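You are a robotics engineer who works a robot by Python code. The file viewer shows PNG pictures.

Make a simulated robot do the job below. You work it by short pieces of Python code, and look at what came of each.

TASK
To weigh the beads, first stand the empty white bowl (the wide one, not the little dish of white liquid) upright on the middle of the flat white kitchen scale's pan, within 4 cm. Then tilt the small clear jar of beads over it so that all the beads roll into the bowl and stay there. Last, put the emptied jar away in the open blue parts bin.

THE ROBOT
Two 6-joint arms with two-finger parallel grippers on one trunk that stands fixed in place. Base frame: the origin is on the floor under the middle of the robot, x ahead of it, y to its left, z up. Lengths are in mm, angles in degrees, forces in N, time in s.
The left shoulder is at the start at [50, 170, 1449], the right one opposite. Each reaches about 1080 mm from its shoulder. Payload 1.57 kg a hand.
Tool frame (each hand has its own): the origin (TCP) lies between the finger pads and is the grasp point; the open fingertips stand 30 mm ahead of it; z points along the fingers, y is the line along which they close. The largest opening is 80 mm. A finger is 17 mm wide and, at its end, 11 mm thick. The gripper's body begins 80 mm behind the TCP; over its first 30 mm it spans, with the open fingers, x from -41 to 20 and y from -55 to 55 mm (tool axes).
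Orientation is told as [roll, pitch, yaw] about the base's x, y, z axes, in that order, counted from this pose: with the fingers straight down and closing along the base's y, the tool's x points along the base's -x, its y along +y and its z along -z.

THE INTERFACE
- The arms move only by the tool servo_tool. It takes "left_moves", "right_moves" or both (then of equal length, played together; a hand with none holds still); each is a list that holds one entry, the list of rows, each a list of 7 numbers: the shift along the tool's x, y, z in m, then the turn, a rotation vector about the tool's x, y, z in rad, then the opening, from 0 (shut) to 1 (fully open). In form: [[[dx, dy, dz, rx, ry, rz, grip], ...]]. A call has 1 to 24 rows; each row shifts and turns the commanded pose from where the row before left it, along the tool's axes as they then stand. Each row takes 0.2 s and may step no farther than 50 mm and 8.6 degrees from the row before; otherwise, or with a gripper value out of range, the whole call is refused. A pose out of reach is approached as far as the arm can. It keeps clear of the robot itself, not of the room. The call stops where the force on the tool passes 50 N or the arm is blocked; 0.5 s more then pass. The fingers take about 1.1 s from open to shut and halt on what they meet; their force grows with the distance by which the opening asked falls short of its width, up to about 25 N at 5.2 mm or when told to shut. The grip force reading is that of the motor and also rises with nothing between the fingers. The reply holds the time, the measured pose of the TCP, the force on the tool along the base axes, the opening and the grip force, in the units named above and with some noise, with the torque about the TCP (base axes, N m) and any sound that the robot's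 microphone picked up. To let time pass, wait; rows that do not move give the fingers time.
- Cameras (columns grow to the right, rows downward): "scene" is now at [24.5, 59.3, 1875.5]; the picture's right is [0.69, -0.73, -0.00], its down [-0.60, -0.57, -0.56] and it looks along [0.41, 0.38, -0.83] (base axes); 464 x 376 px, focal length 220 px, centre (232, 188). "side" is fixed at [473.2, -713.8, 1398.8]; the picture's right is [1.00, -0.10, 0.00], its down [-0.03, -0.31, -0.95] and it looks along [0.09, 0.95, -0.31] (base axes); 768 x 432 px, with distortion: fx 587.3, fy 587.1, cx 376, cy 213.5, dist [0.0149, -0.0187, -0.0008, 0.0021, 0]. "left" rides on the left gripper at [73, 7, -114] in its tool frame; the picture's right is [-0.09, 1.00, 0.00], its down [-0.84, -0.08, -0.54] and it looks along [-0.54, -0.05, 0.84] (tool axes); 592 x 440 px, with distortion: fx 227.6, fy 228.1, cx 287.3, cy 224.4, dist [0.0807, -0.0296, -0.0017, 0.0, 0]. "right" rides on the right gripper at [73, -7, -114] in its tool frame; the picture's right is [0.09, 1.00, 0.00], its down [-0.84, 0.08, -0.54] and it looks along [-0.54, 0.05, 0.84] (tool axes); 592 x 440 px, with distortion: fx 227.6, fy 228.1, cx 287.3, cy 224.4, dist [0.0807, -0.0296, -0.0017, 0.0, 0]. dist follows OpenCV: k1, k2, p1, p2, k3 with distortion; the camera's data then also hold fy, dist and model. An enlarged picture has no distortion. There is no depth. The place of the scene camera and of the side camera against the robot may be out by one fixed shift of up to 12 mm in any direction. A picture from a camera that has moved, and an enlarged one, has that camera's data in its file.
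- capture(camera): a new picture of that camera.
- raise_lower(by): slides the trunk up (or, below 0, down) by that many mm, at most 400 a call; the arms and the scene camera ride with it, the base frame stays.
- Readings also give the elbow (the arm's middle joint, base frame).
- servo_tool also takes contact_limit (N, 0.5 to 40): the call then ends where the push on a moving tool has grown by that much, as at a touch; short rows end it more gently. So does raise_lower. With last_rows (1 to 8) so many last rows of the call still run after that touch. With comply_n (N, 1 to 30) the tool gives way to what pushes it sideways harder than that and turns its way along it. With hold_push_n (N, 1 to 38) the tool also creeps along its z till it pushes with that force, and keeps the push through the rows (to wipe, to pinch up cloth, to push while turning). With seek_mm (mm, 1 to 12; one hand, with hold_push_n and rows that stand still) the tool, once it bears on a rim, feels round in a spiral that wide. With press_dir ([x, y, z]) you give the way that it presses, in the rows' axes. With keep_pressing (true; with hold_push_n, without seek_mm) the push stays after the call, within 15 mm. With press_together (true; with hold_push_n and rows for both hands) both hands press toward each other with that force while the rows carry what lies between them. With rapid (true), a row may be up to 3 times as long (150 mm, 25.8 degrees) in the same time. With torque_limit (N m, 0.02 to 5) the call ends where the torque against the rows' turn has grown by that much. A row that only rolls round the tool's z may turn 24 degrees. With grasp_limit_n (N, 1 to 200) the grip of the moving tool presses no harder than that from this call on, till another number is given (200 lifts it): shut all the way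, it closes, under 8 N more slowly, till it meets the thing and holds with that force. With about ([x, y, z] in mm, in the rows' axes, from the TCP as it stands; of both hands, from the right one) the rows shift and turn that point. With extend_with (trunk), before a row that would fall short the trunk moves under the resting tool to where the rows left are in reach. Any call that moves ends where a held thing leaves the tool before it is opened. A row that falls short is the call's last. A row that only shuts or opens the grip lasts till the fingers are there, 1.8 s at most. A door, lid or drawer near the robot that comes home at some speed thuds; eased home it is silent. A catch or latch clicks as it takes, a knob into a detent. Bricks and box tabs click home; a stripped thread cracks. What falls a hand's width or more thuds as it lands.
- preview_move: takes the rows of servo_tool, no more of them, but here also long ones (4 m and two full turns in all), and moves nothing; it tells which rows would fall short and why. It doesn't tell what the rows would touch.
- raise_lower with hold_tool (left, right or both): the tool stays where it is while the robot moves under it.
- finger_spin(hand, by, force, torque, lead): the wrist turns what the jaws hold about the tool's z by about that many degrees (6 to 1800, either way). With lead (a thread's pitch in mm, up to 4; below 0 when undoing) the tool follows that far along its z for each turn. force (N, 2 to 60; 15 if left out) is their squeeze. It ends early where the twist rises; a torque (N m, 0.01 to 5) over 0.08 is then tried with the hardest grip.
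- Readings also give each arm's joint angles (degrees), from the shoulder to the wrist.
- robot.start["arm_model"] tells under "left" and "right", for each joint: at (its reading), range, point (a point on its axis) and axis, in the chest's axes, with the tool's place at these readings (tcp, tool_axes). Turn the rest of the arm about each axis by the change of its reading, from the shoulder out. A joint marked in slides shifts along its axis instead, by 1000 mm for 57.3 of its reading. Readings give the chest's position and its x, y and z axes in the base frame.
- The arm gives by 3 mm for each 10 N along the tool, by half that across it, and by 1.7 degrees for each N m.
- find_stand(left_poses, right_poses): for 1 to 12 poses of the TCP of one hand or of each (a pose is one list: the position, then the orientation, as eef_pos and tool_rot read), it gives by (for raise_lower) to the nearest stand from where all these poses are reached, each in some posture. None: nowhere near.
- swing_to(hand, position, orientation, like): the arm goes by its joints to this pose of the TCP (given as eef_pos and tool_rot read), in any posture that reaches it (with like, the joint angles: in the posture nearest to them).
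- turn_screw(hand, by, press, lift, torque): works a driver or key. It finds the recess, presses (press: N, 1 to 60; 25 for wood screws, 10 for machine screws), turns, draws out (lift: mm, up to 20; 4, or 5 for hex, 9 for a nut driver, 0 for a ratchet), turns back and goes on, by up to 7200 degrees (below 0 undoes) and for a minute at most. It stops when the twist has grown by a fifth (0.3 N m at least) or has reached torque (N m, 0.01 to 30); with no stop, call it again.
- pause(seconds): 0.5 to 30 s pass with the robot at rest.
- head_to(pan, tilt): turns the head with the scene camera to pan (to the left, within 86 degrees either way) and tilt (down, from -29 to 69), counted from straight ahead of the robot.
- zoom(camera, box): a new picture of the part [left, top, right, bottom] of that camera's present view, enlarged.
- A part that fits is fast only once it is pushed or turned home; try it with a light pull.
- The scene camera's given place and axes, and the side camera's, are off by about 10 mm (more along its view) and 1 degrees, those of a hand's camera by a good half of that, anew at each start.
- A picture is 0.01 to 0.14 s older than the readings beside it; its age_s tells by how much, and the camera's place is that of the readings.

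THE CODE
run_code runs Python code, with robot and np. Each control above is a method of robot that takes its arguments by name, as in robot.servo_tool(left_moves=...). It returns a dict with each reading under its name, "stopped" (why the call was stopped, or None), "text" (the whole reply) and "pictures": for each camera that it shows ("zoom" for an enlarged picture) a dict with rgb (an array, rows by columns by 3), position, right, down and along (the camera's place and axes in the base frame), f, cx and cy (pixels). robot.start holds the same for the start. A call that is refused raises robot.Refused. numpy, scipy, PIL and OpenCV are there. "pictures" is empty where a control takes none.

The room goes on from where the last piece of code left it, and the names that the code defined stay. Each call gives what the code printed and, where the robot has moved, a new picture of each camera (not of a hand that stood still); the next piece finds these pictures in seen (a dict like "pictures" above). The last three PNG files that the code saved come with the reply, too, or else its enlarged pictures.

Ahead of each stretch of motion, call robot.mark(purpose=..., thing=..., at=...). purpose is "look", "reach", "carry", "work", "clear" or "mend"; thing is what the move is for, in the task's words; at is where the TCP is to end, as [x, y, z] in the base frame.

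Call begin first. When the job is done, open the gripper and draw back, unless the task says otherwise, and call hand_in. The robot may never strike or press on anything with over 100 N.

Request:
begin()

```text
The code runs in /workdir/runs/start0.
clock: 0.0
left_eef_pos: [793.1, 170.4, 1227.7]
left_tool_rot: [-0.1, 0.2, 0.0]
left_force: [0.5, -0.7, -0.3]
left_moment: [-0.01, 0.02, -0.01]
left_gripper_width: 79.8
left_grip_force: 0.0
left_joint angles: [0.0, 0.0, 8.9, 10.7, 0.0, -90.0, 0.0]
left_elbow: [697.1, 170.9, 1447.0]
right_eef_pos: [793.2, -169.9, 1228.4]
right_tool_rot: [0.1, 0.2, -0.1]
right_force: [0.0, 0.2, -0.2]
right_moment: [0.05, -0.01, -0.04]
right_gripper_width: 79.9
right_grip_force: 0.1
right_joint angles: [0.0, 0.0, 8.5, 11.1, 0.0, -90.0, 0.0]
right_elbow: [689.8, -169.5, 1448.0]
trunk travel left (down, up): [-954.0, 16.0]
chest position: [0.3, 0.5, 1448.1]
chest axes: [[1.0, 0.0, -0.0009], [0.0, 1.0, 0.0], [0.0009, 0.0, 1.0]]
head pan, tilt: [43.4, 55.9]
at 0 s; pictures: scene, right, left, side
```

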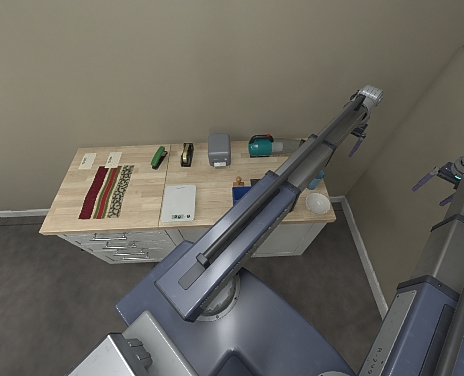

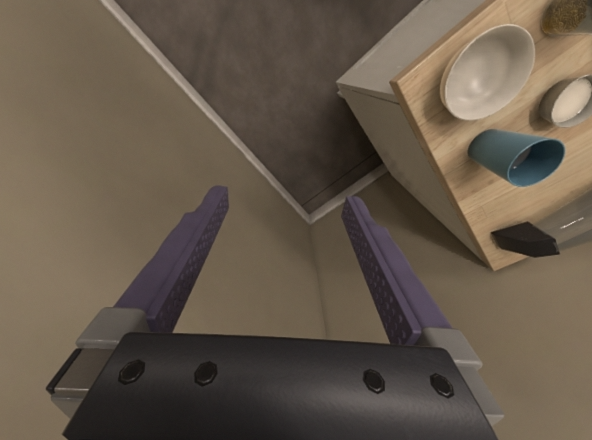

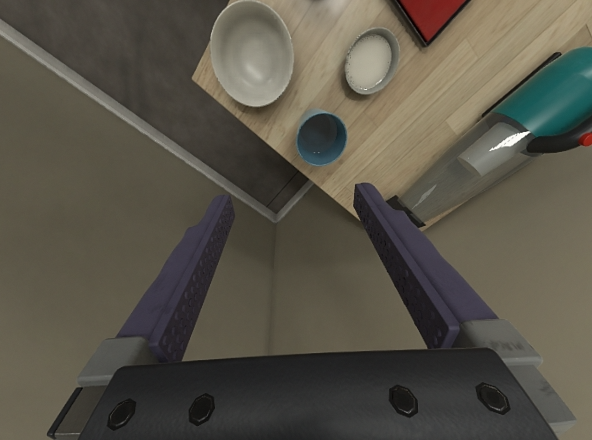

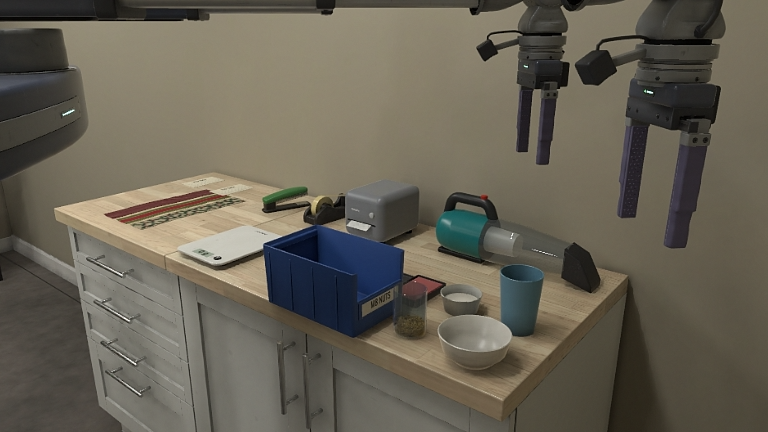

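```python
import json
print(robot.start.keys())
print(json.dumps(robot.start['arm_model'],default=lambda o: np.array(o).tolist()))
for k,p in robot.start['pictures'].items():
    print(k,{a:(b if a!='rgb' else b.shape) for a,b in p.items()})
from PIL import Image
z1=robot.zoom(camera='side',box=[370,250,570,390])
z2=robot.zoom(camera='side',box=[160,190,420,350])
z3=robot.zoom(camera='scene',box=[150,120,340,240])
print({a:(b if a!='rgb' else b.shape) for a,b in z1['pictures']['zoom'].items()})
```

```text
dict_keys(['stopped', 'text', 'clock', 'left_eef_pos', 'left_tool_rot', 'left_force', 'left_moment', 'left_gripper_width', 'left_grip_force', 'left_joint angles', 'left_elbow', 'right_eef_pos', 'right_tool_rot', 'right_force', 'right_moment', 'right_gripper_width', 'right_grip_force', 'right_joint angles', 'right_elbow', 'trunk travel left (down, up)', 'chest position', 'chest axes', 'head pan, tilt', 'pictures', 'arm_model'])
{"left": {"at": [0.0, 0.0, 8.94, 10.68, 0.0, -90.0, 0.0], "range": [[-107.0, 107.0], [0.0, 0.0], [0.0, 14.0], [0.0, 14.0], [-164.0, 164.0], [-115.0, 115.0], [-172.0, 172.0]], "point": [[48.8, 170.0, -109.3], [48.7, 170.0, 0.7], [484.8, 170.0, 1.1], [691.2, 170.0, 1.3], [691.2, 170.0, 1.3], [791.2, 170.0, 1.4], [791.3, 170.0, -63.6]], "axis": [[-0.0009, 0.0, 1.0], [0.0, 0.0, 0.0], [1.0, 0.0, 0.0009], [1.0, 0.0, 0.0009], [-1.0, 0.0, -0.0009], [0.0, -1.0, -0.0001], [-0.0009, -0.0001, 1.0]], "slides": [false, false, true, true, false, false, false], "tcp": [791.4, 170.0, -218.6], "tool_axes": [[-1.0, 0.0, -0.0009], [0.0, 1.0, 0.0001], [0.0009, 0.0001, -1.0]]}, "right": {"at": [0.0, 0.0, 8.49, 11.13, 0.0, -90.0, 0.0], "range": [[-107.0, 107.0], [0.0, 0.0], [0.0, 14.0], [0.0, 14.0], [-164.0, 164.0], [-115.0, 115.0], [-172.0, 172.0]], "point": [[48.8,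 -170.0, -109.3], [48.7, -170.0, 0.7], [476.9, -170.0, 1.1], [691.2, -170.0, 1.3], [691.2, -170.0, 1.3], [791.2, -170.0, 1.4], [791.3, -170.0, -63.6]], "axis": [[0.0009, 0.0, -1.0], [0.0, 0.0, 0.0], [1.0, 0.0, 0.0009], [1.0, 0.0, 0.0009], [1.0, 0.0, 0.0009], [0.0, -1.0, 0.0001], [0.0009, -0.0001, -1.0]], "slides": [false, false, true, true, false, false, false], "tcp": [791.4, -170.0, -218.6], "tool_axes": [[-1.0, 0.0001, -0.0009], [0.0001, 1.0, -0.0001], [0.0009, -0.0001, -1.0]]}}
scene {'position': array([  24.5,   59.3, 1875.5]), 'right': array([ 6.869e-01, -7.267e-01, -6.000e-04]), 'down': array([-0.6024, -0.5689, -0.5598]), 'along': array([ 0.4065,  0.3849, -0.8286]), 'f': 219.5, 'cx': 232.0, 'cy': 188.0, 'age_s': 0.017, 'rgb': (376, 464, 3)}
right {'position': array([ 721.9, -176.8, 1341.3]), 'right': array([-9.190e-02,  9.958e-01,  5.000e-04]), 'down': array([0.8369, 0.077 , 0.5418]), 'along': array([ 0.5395,  0.0502, -0.8405]), 'f': 227.6, 'cx': 287.3, 'cy': 224.4, 'fy': 228.1, 'dist': array([ 0.0807, -0.0296, -0.0017,  0.    ,  0.    ]), 'model': 'radial', 'age_s': 0.046, 'rgb': (440, 592, 3)}
left {'position': array([ 721.1,  177.2, 1342. ]), 'right': array([9.210e-02, 9.957e-01, 3.000e-04]), 'down': array([ 0.8365, -0.0775,  0.5425]), 'along': array([ 0.5402, -0.0498, -0.8401]), 'f': 227.6, 'cx': 287.3, 'cy': 224.4, 'fy': 228.1, 'dist': array([ 0.0807, -0.0296, -0.0017,  0.    ,  0.    ]), 'model': 'radial', 'age_s': 0.032, 'rgb': (440, 592, 3)}
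side {'position': array([ 473.2, -713.8, 1398.8]), 'right': array([ 0.9955, -0.0951,  0.    ]), 'down': array([-0.0292, -0.3057, -0.9517]), 'along': array([ 0.0905,  0.9474, -0.3071]), 'f': 587.3, 'cx': 376.0, 'cy': 213.5, 'fy': 587.1, 'dist': array([ 0.0149, -0.0187, -0.0008,  0.0021,  0.    ]), 'model': 'radial', 'age_s': 0.058, 'rgb': (432, 768, 3)}
{'position': array([ 473.2, -713.8, 1398.8]), 'right': array([ 0.9955, -0.0951,  0.    ]), 'down': array([-0.0292, -0.3057, -0.9517]), 'along': array([ 0.0905,  0.9474, -0.3071]), 'f': 1825.6, 'cx': 92.9, 'cy': -113.4, 'age_s': 0.058, 'rgb': (435, 768, 3)}
at 0 s; pictures: 002_zoom.png, 003_zoom.png, 004_zoom.png
```

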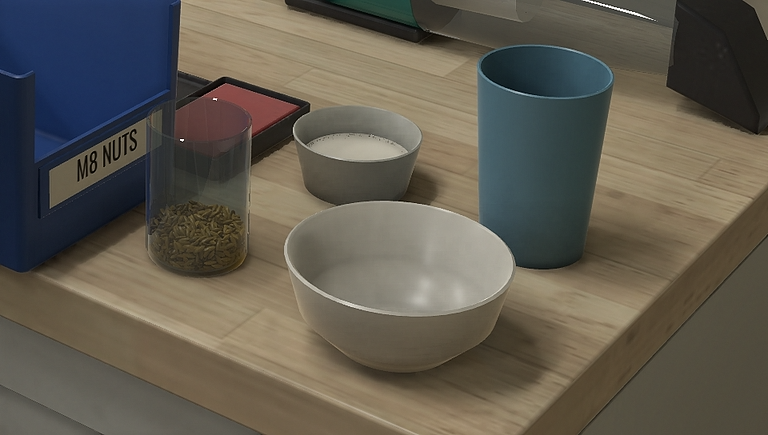

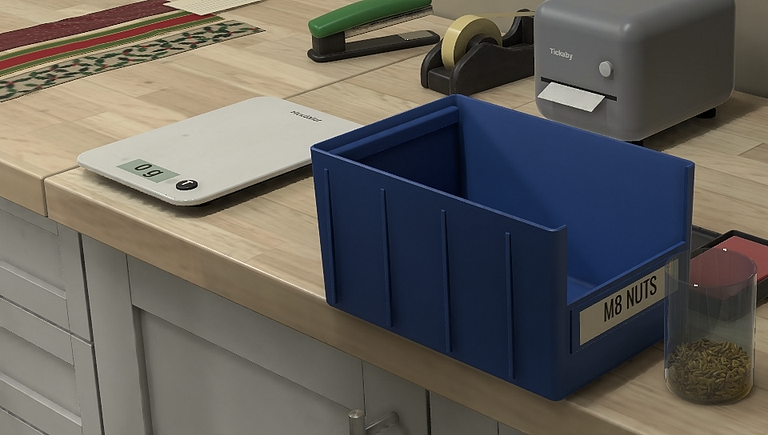

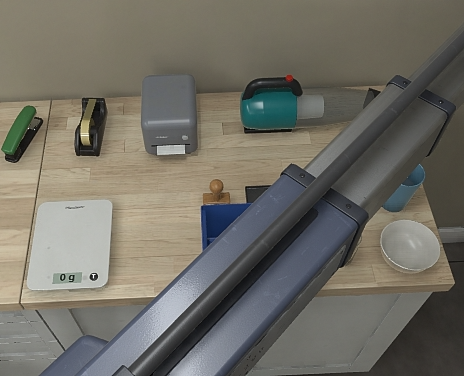

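```python
import cv2
from scipy.spatial.transform import Rotation as Rot
from scipy.optimize import least_squares
S0=robot.start['pictures']
def ray(p,u,v):
    if 'dist' in p and p['dist'] is not None:
        K=np.array([[p['f'],0,p['cx']],[0,p.get('fy',p['f']),p['cy']],[0,0,1]])
        x,y=cv2.undistortPointsIter(np.array([[[u,v]]],float),K,np.array(p['dist']),None,None,(3,100,1e-9))[0,0]
    else:
        x=(u-p['cx'])/p['f'];y=(v-p['cy'])/p['f']
    d=x*np.array(p['right'])+y*np.array(p['down'])+np.array(p['along'])
    return np.array(p['position']),d/np.linalg.norm(d)
def onz(p,u,v,z):
    o,d=ray(p,u,v);return o+d*(z-o[2])/d[2]
def proj(p,P):
    P=np.atleast_2d(np.array(P,float))-p['position']
    c=np.stack([P@p['right'],P@p['down'],P@p['along']],1)
    x=c[:,0]/c[:,2];y=c[:,1]/c[:,2]
    if 'dist' in p:
        k1,k2,p1,p2,k3=p['dist'];r2=x*x+y*y
        f=1+k1*r2+k2*r2**2+k3*r2**3
        x,y=x*f+2*p1*x*y+p2*(r2+2*x*x),y*f+p1*(r2+2*y*y)+2*p2*x*y
    return np.stack([x*p['f']+p['cx'],y*p.get('fy',p['f'])+p['cy']],1)
def tri(obs):
    A=np.zeros((3,3));b=np.zeros(3);rs=[]
    for p,u,v in obs:
        o,d=ray(p,u,v);M=np.eye(3)-np.outer(d,d);A+=M;b+=M@o;rs.append((o,M))
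    X=np.linalg.solve(A,b)
    return X.round(1),[round(float(np.linalg.norm(M@(X-o))),1) for o,M in rs]
np.set_printoptions(suppress=True,precision=2)
print('corner front right',tri([(S0['side'],503,403),(S0['scene'],335.5,218.5),(S0['left'],192,77),(S0['right'],393,82)]))
print('corner back right',tri([(S0['side'],629,275),(S0['right'],494,270)]))
zl=robot.zoom(camera='left',box=[180,0,420,180])['pictures']['zoom']
zr=robot.zoom(camera='right',box=[400,0,592,160])['pictures']['zoom']
zs=robot.zoom(camera='scene',box=[150,175,210,230])['pictures']['zoom']
```

```text
corner front right (array([725.2,  11.5, 869.7]), [8.4, 15.4, 11.7, 7.9])
corner back right (array([1124. ,  410.4,  876.1]), [9.0, 9.0])
at 0 s; pictures: 005_zoom.png, 006_zoom.png, 007_zoom.png
```

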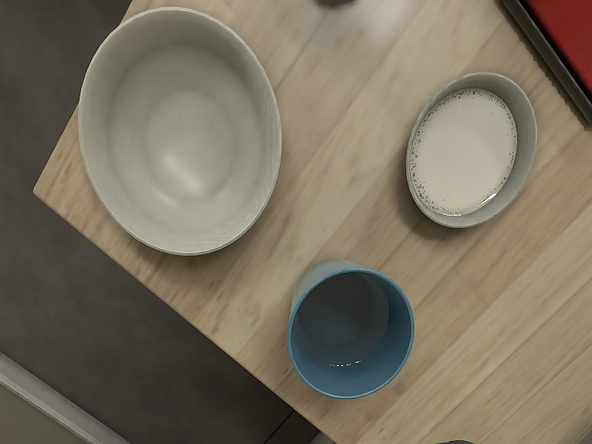

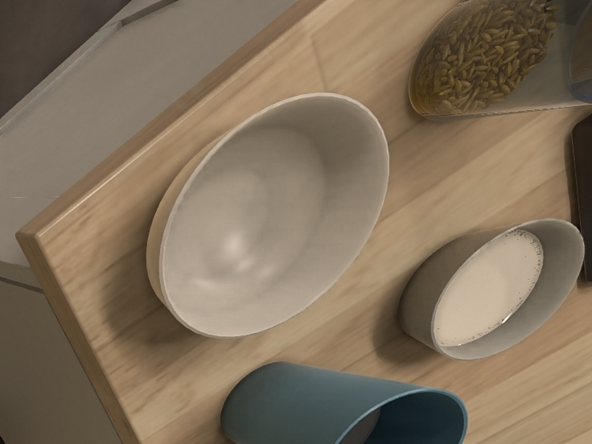

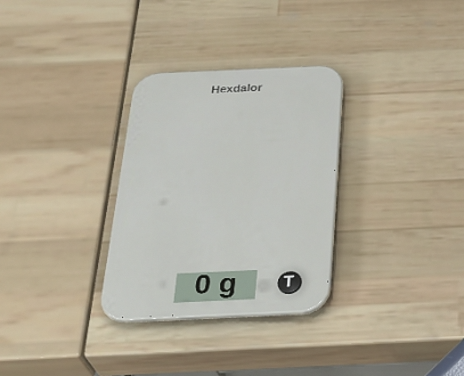

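```python
Z={}
Z['s_obj']=z1['pictures']['zoom'];Z['s_bin']=z2['pictures']['zoom'];Z['c_all']=z3['pictures']['zoom'];Z['l1']=zl;Z['r1']=zr;Z['c_scale']=zs
def zz(name,cam,box):
    Z[name]=robot.zoom(camera=cam,box=box)['pictures']['zoom'];return Z[name]
def show(p,name,scale=2,pts=None,grid=50,curves=None):
    im=cv2.resize(np.ascontiguousarray(p['rgb']),None,fx=scale,fy=scale,interpolation=cv2.INTER_CUBIC)
    h,w=p['rgb'].shape[:2]
    if grid:
        for x in range(0,w,grid):
            cv2.putText(im,str(x),(int(x*scale)+2,12),0,0.4,(255,255,0),1)
            for y in range(0,h,grid):
                cv2.drawMarker(im,(int(x*scale),int(y*scale)),(255,255,0),cv2.MARKER_CROSS,6,1)
        for y in range(0,h,grid): cv2.putText(im,str(y),(2,int(y*scale)+12),0,0.4,(255,255,0),1)
    if pts is not None:
        for u,v in proj(p,pts): cv2.drawMarker(im,(int(round(u*scale)),int(round(v*scale))),(255,0,0),cv2.MARKER_TILTED_CROSS,8,1)
    if curves is not None:
        for c in curves:
            q=(proj(p,c)*scale).round().astype(np.int32);cv2.polylines(im,[q],False,(0,255,0),1)
    Image.fromarray(im).save(name+'.png')
zz('s_fing','side',[490,120,730,255])
zz('c_fing','scene',[330,110,464,220])
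tips=[]
for h in('left','right'):
    P=np.array(robot.start[h+'_eef_pos'])
    for s in(-1,1):
        for dx in(-8.5,8.5):
            for dy in (40,51): tips.append(P+[dx,s*dy,-30])
show(Z['s_fing'],'a',2,tips);show(Z['c_fing'],'b',3,tips);show(S0['left'],'c',2,tips[:8])
```

```text
at 0 s; pictures: a.png, b.png, c.png
```

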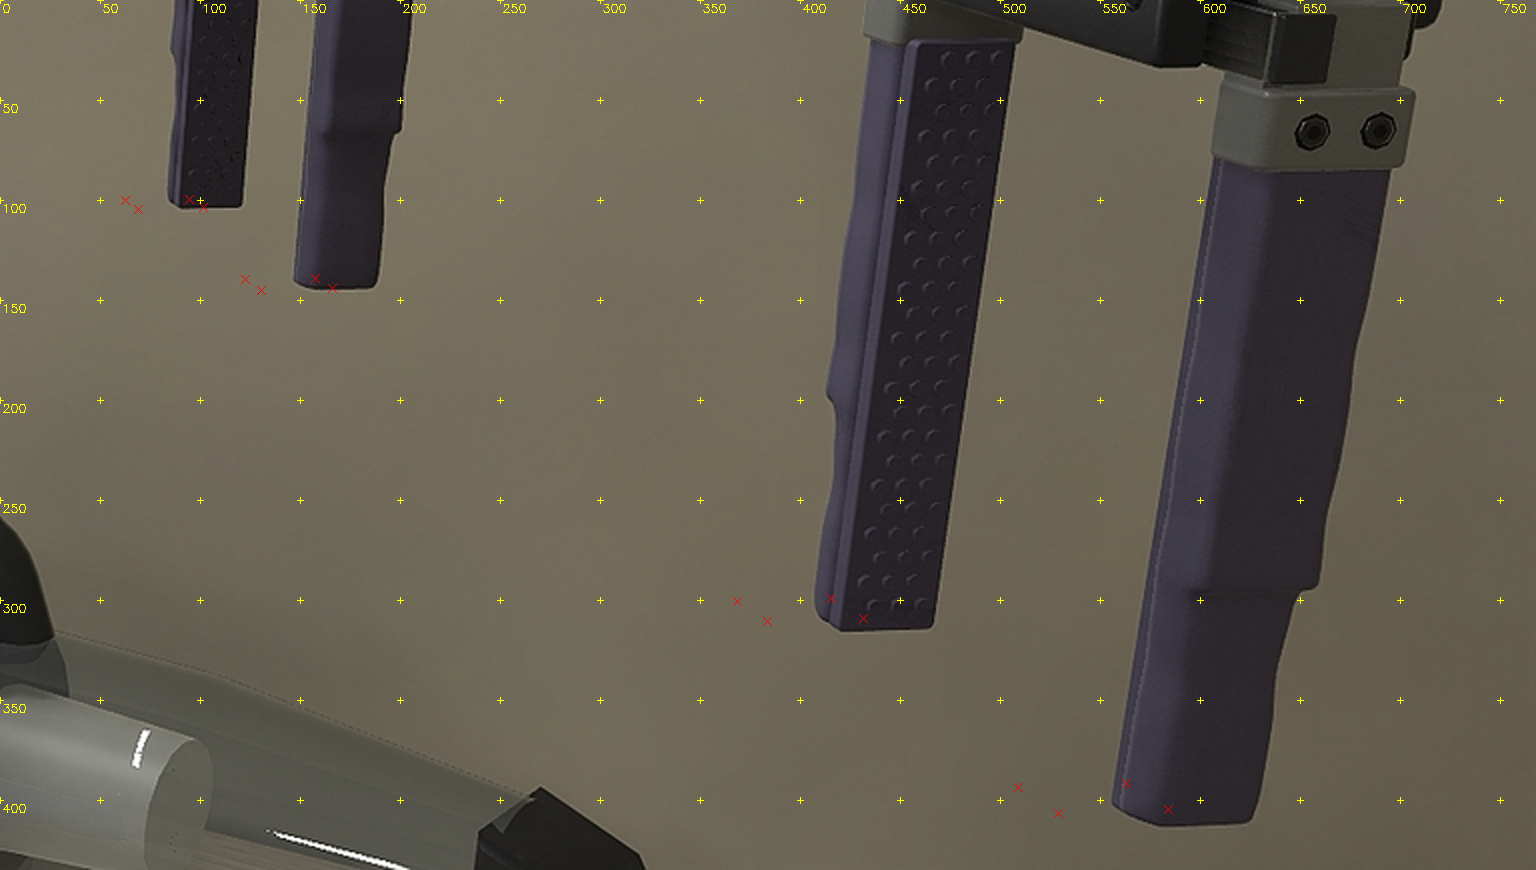

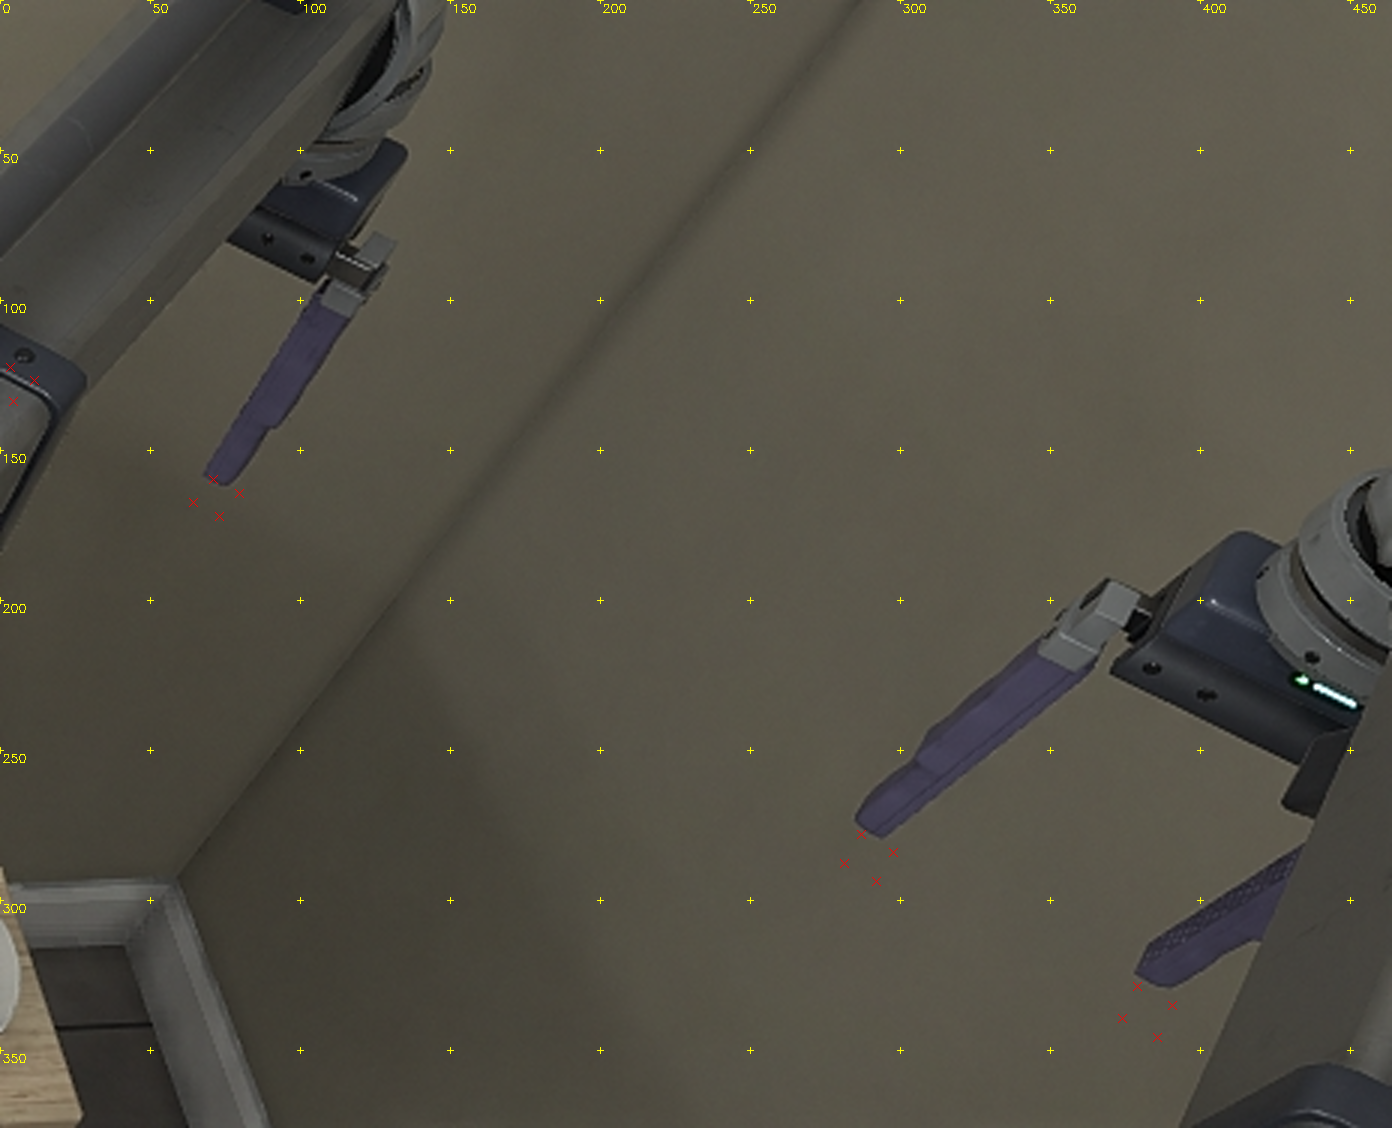

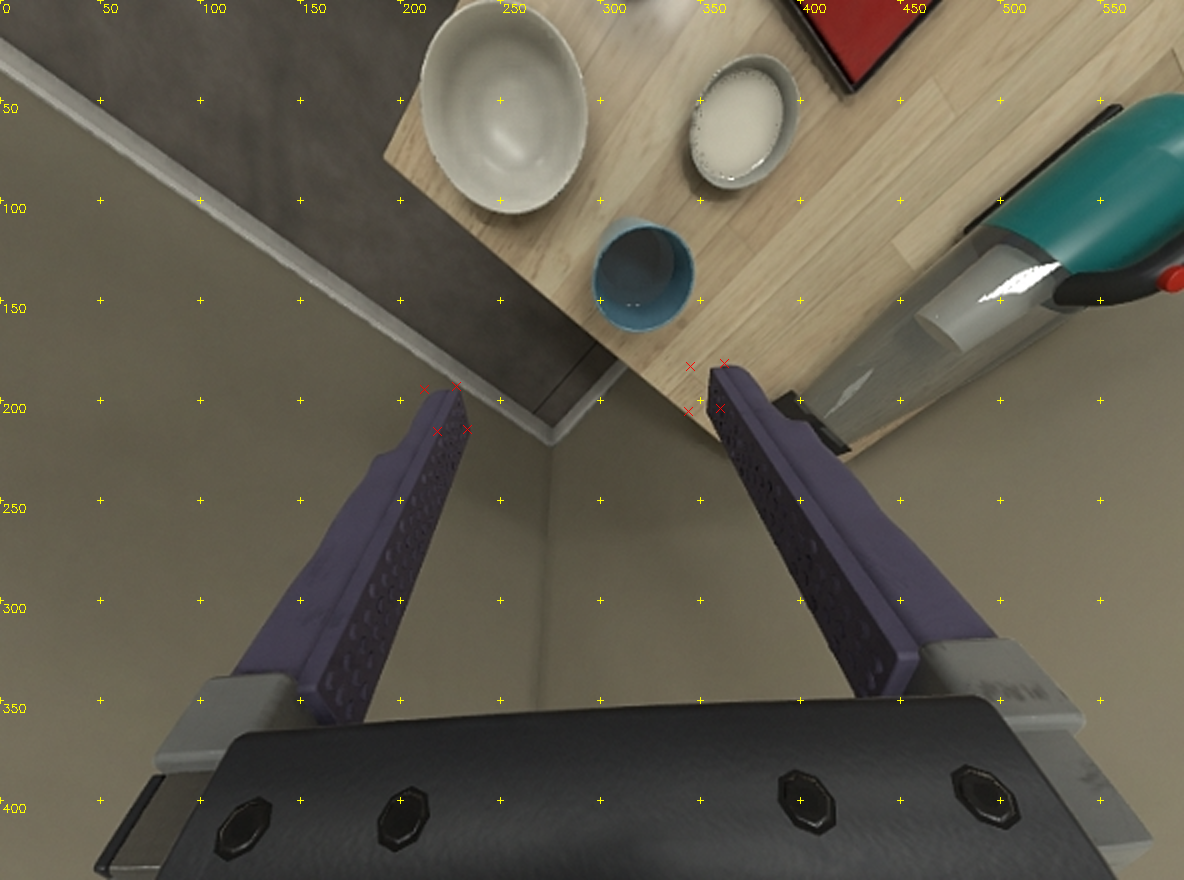

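```python
zz('s_right','side',[380,180,640,432])
show(Z['s_obj'],'a',2);show(Z['l1'],'b',2);show(Z['r1'],'c',2)
```

```text
at 0 s; pictures: a.png, b.png, c.png
```

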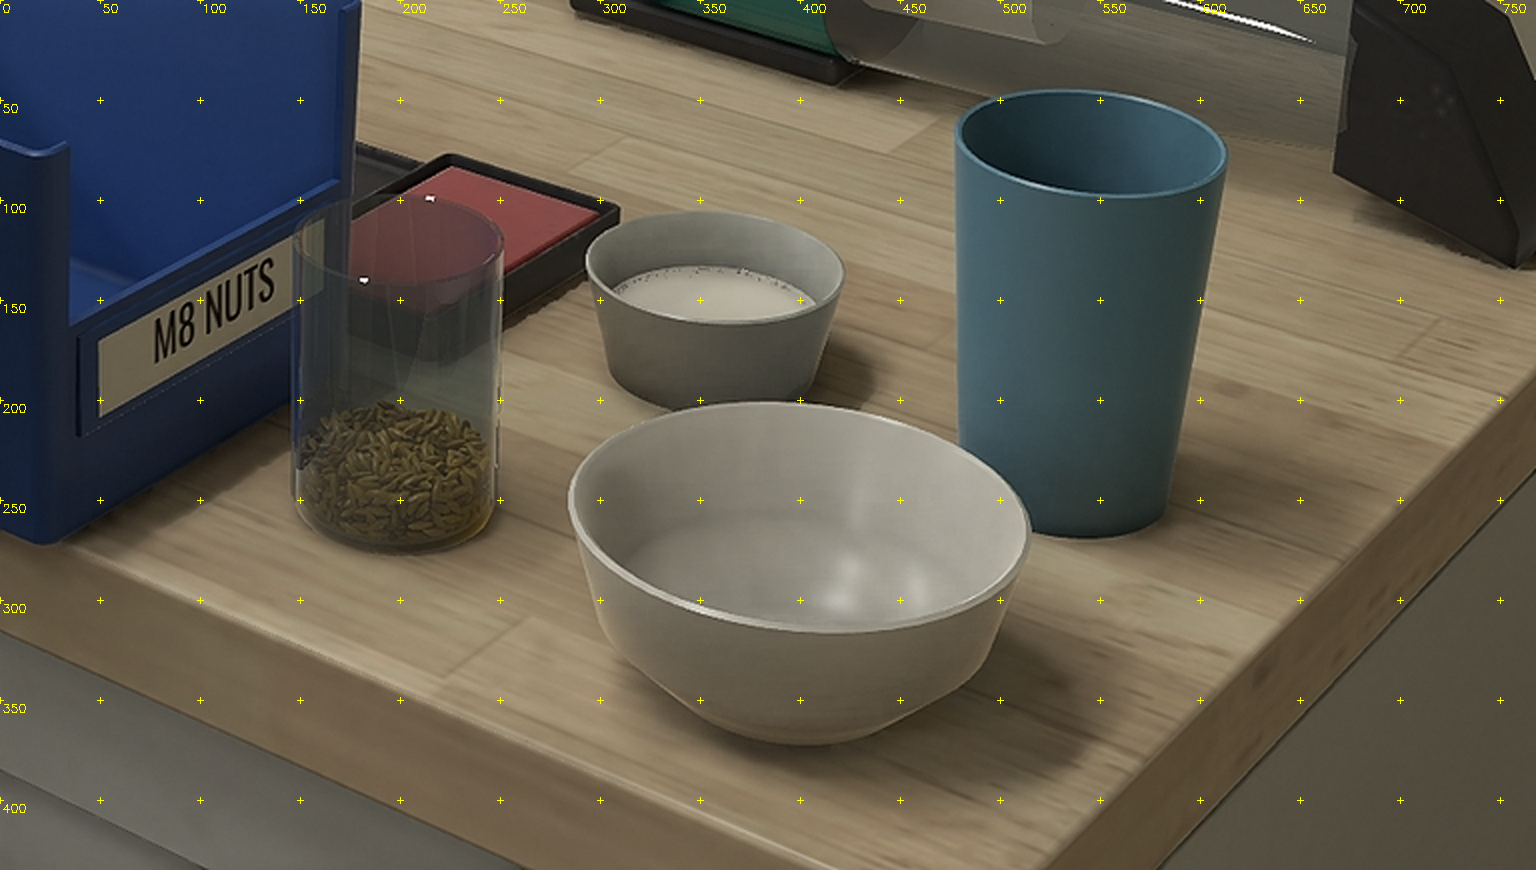

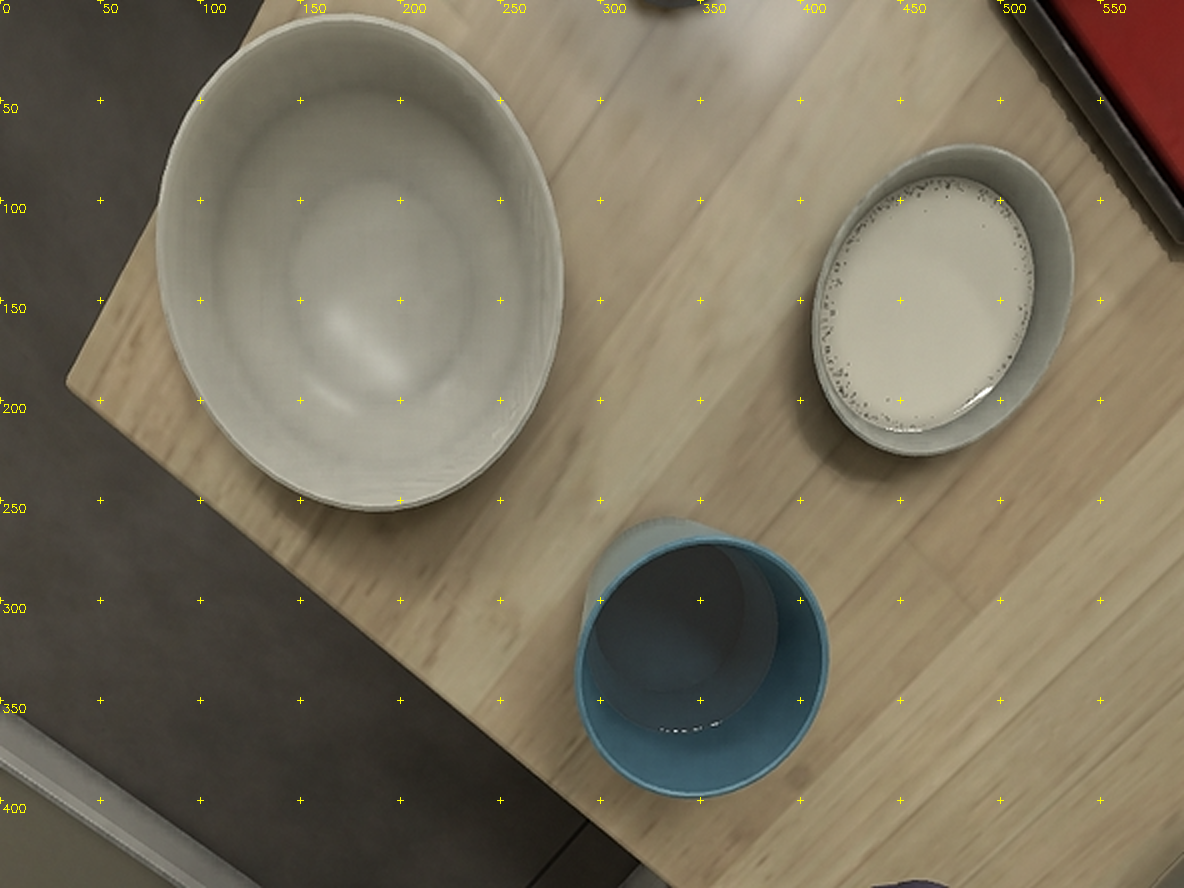

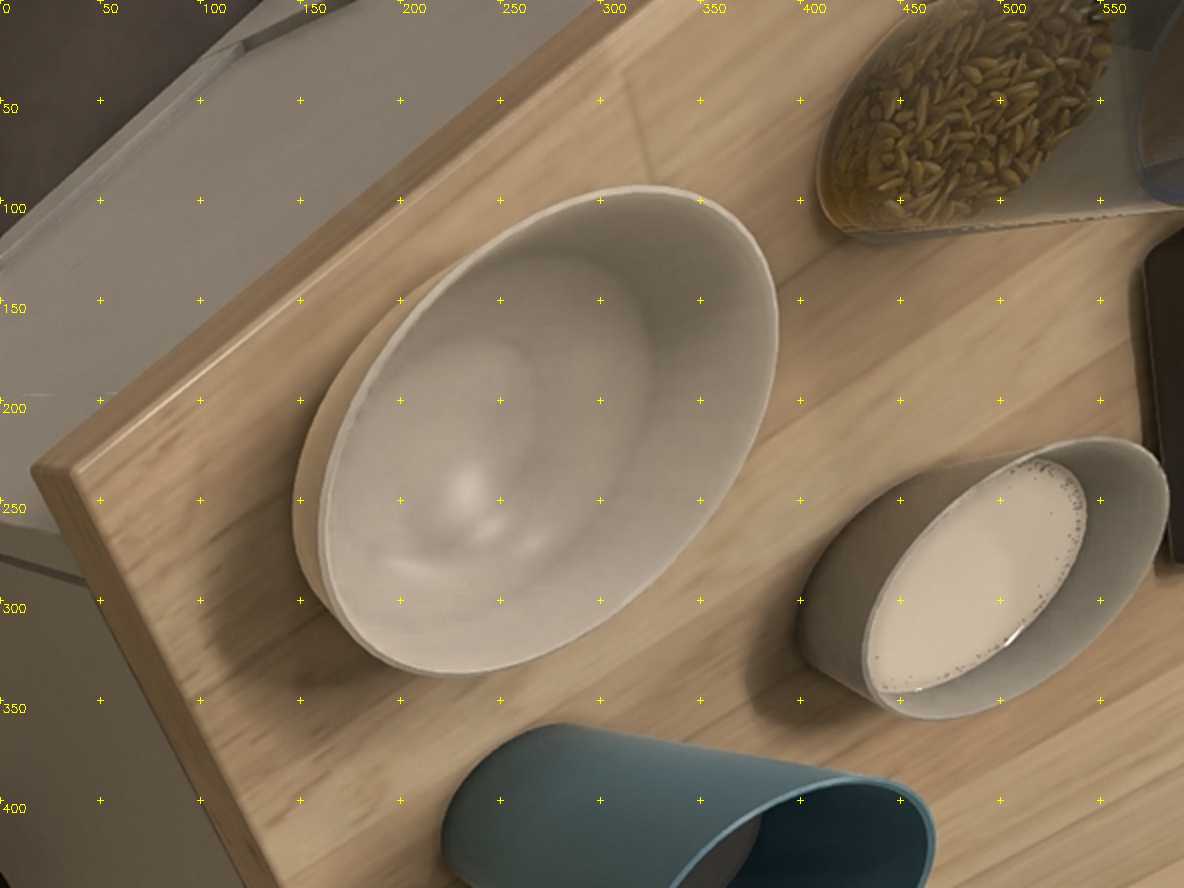

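```python
show(Z['s_right'],'a',2);show(Z['s_bin'],'b',2);show(Z['c_all'],'c',3)
```

```text
at 0 s; pictures: a.png, b.png, c.png
```

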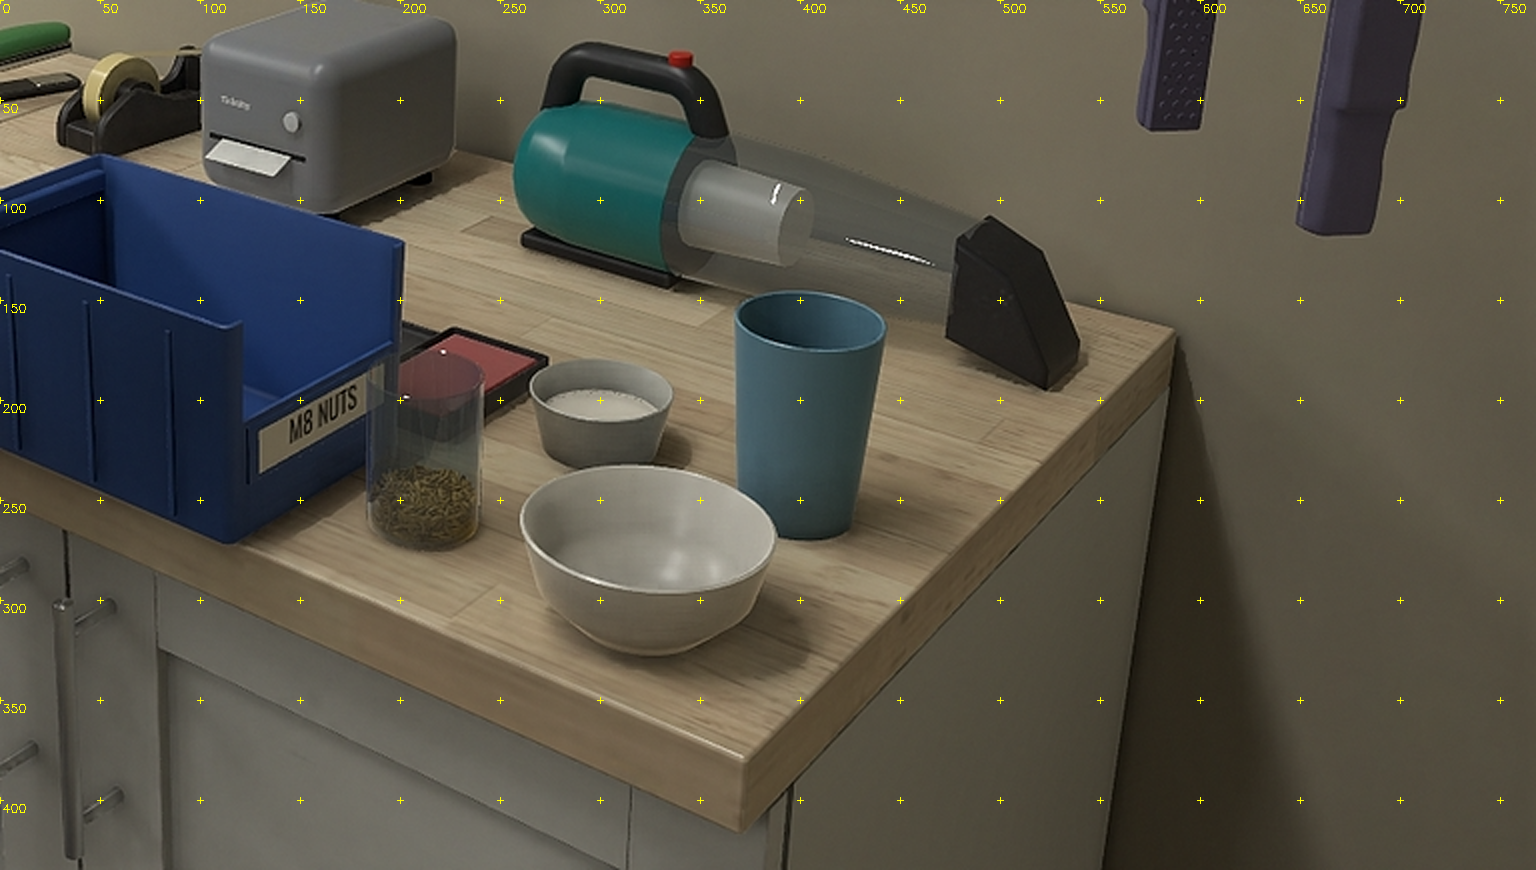

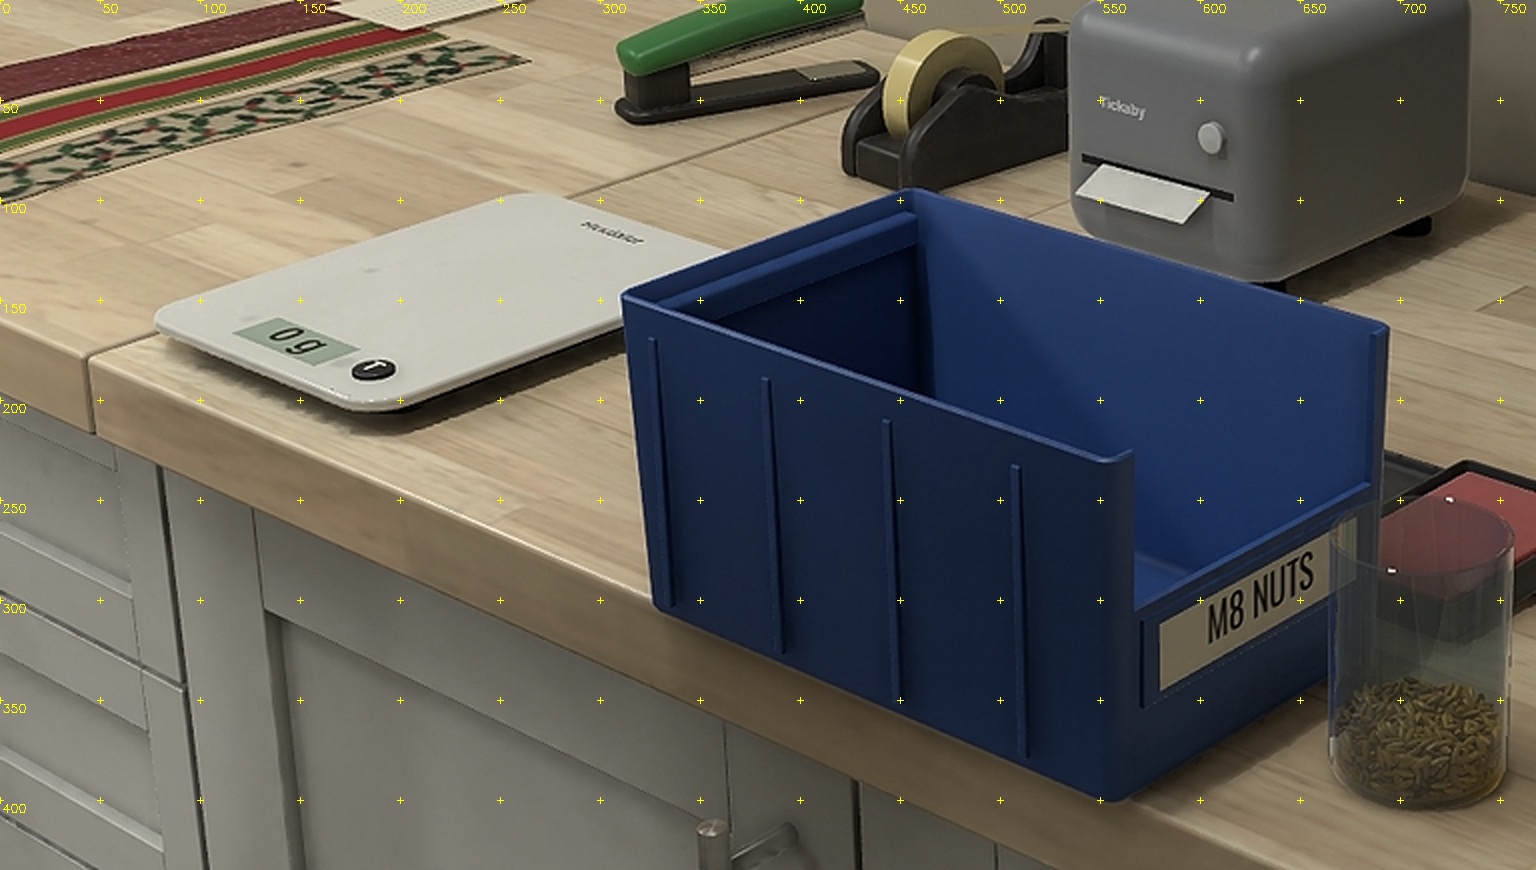

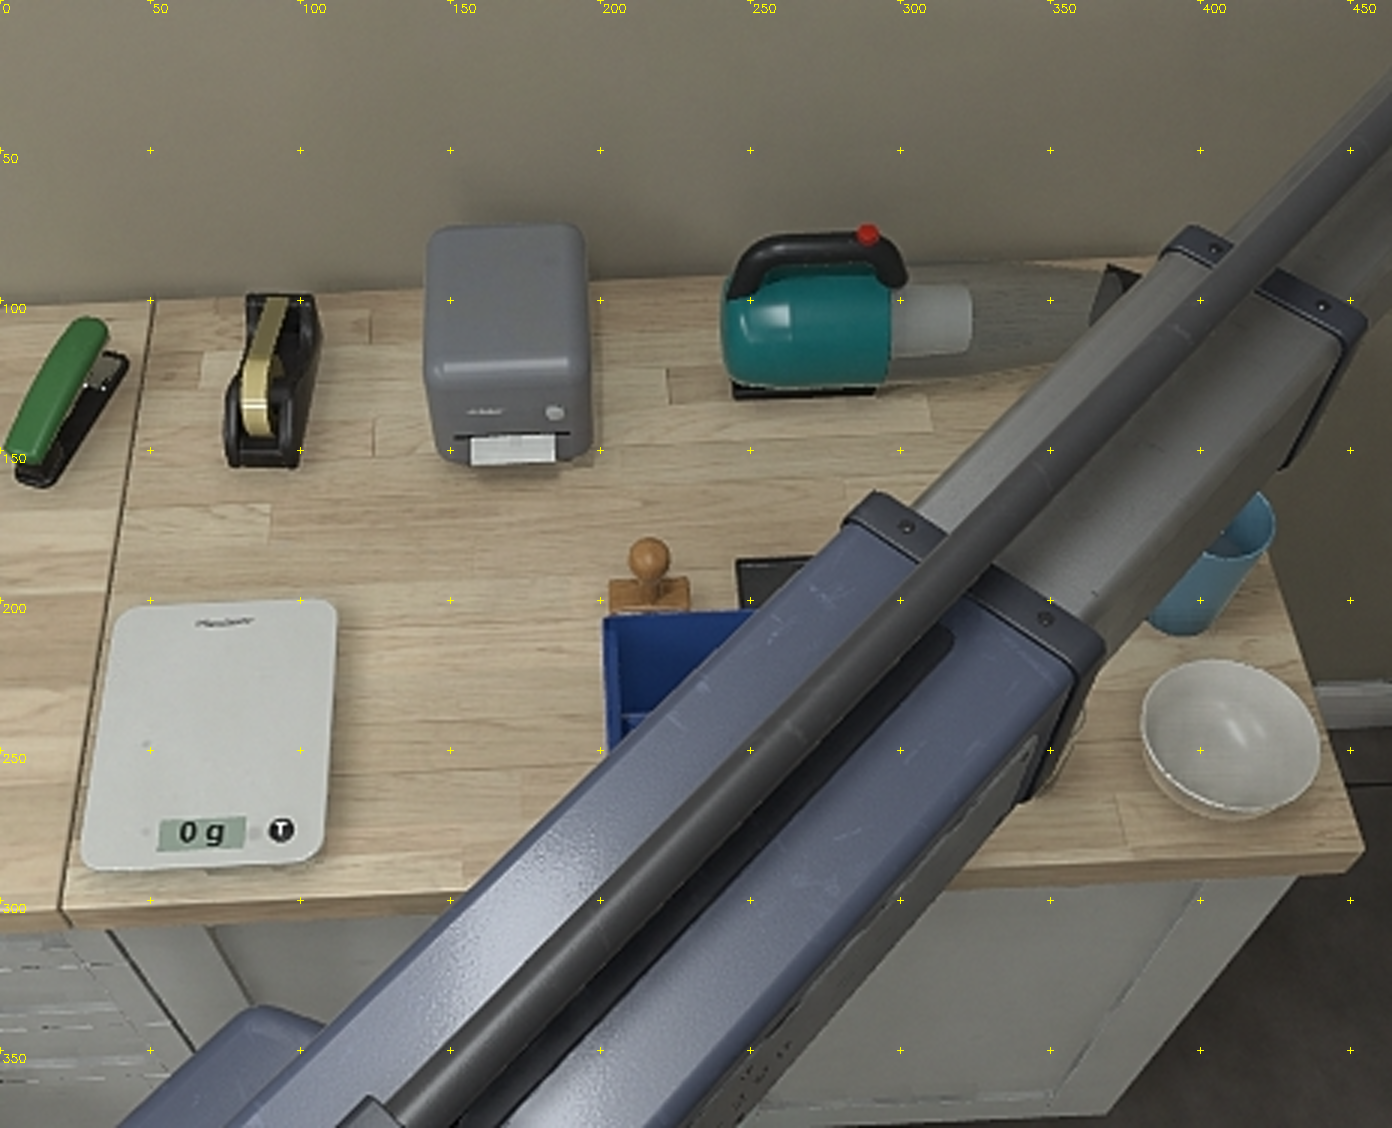

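```python
zz('s_left','side',[40,150,320,290]);zz('c_left','scene',[30,130,190,260])
show(S0['right'],'a',2,tips[8:]);show(Z['s_left'],'b',2);show(Z['c_left'],'c',3)
```

```text
at 0 s; pictures: a.png, b.png, c.png
```

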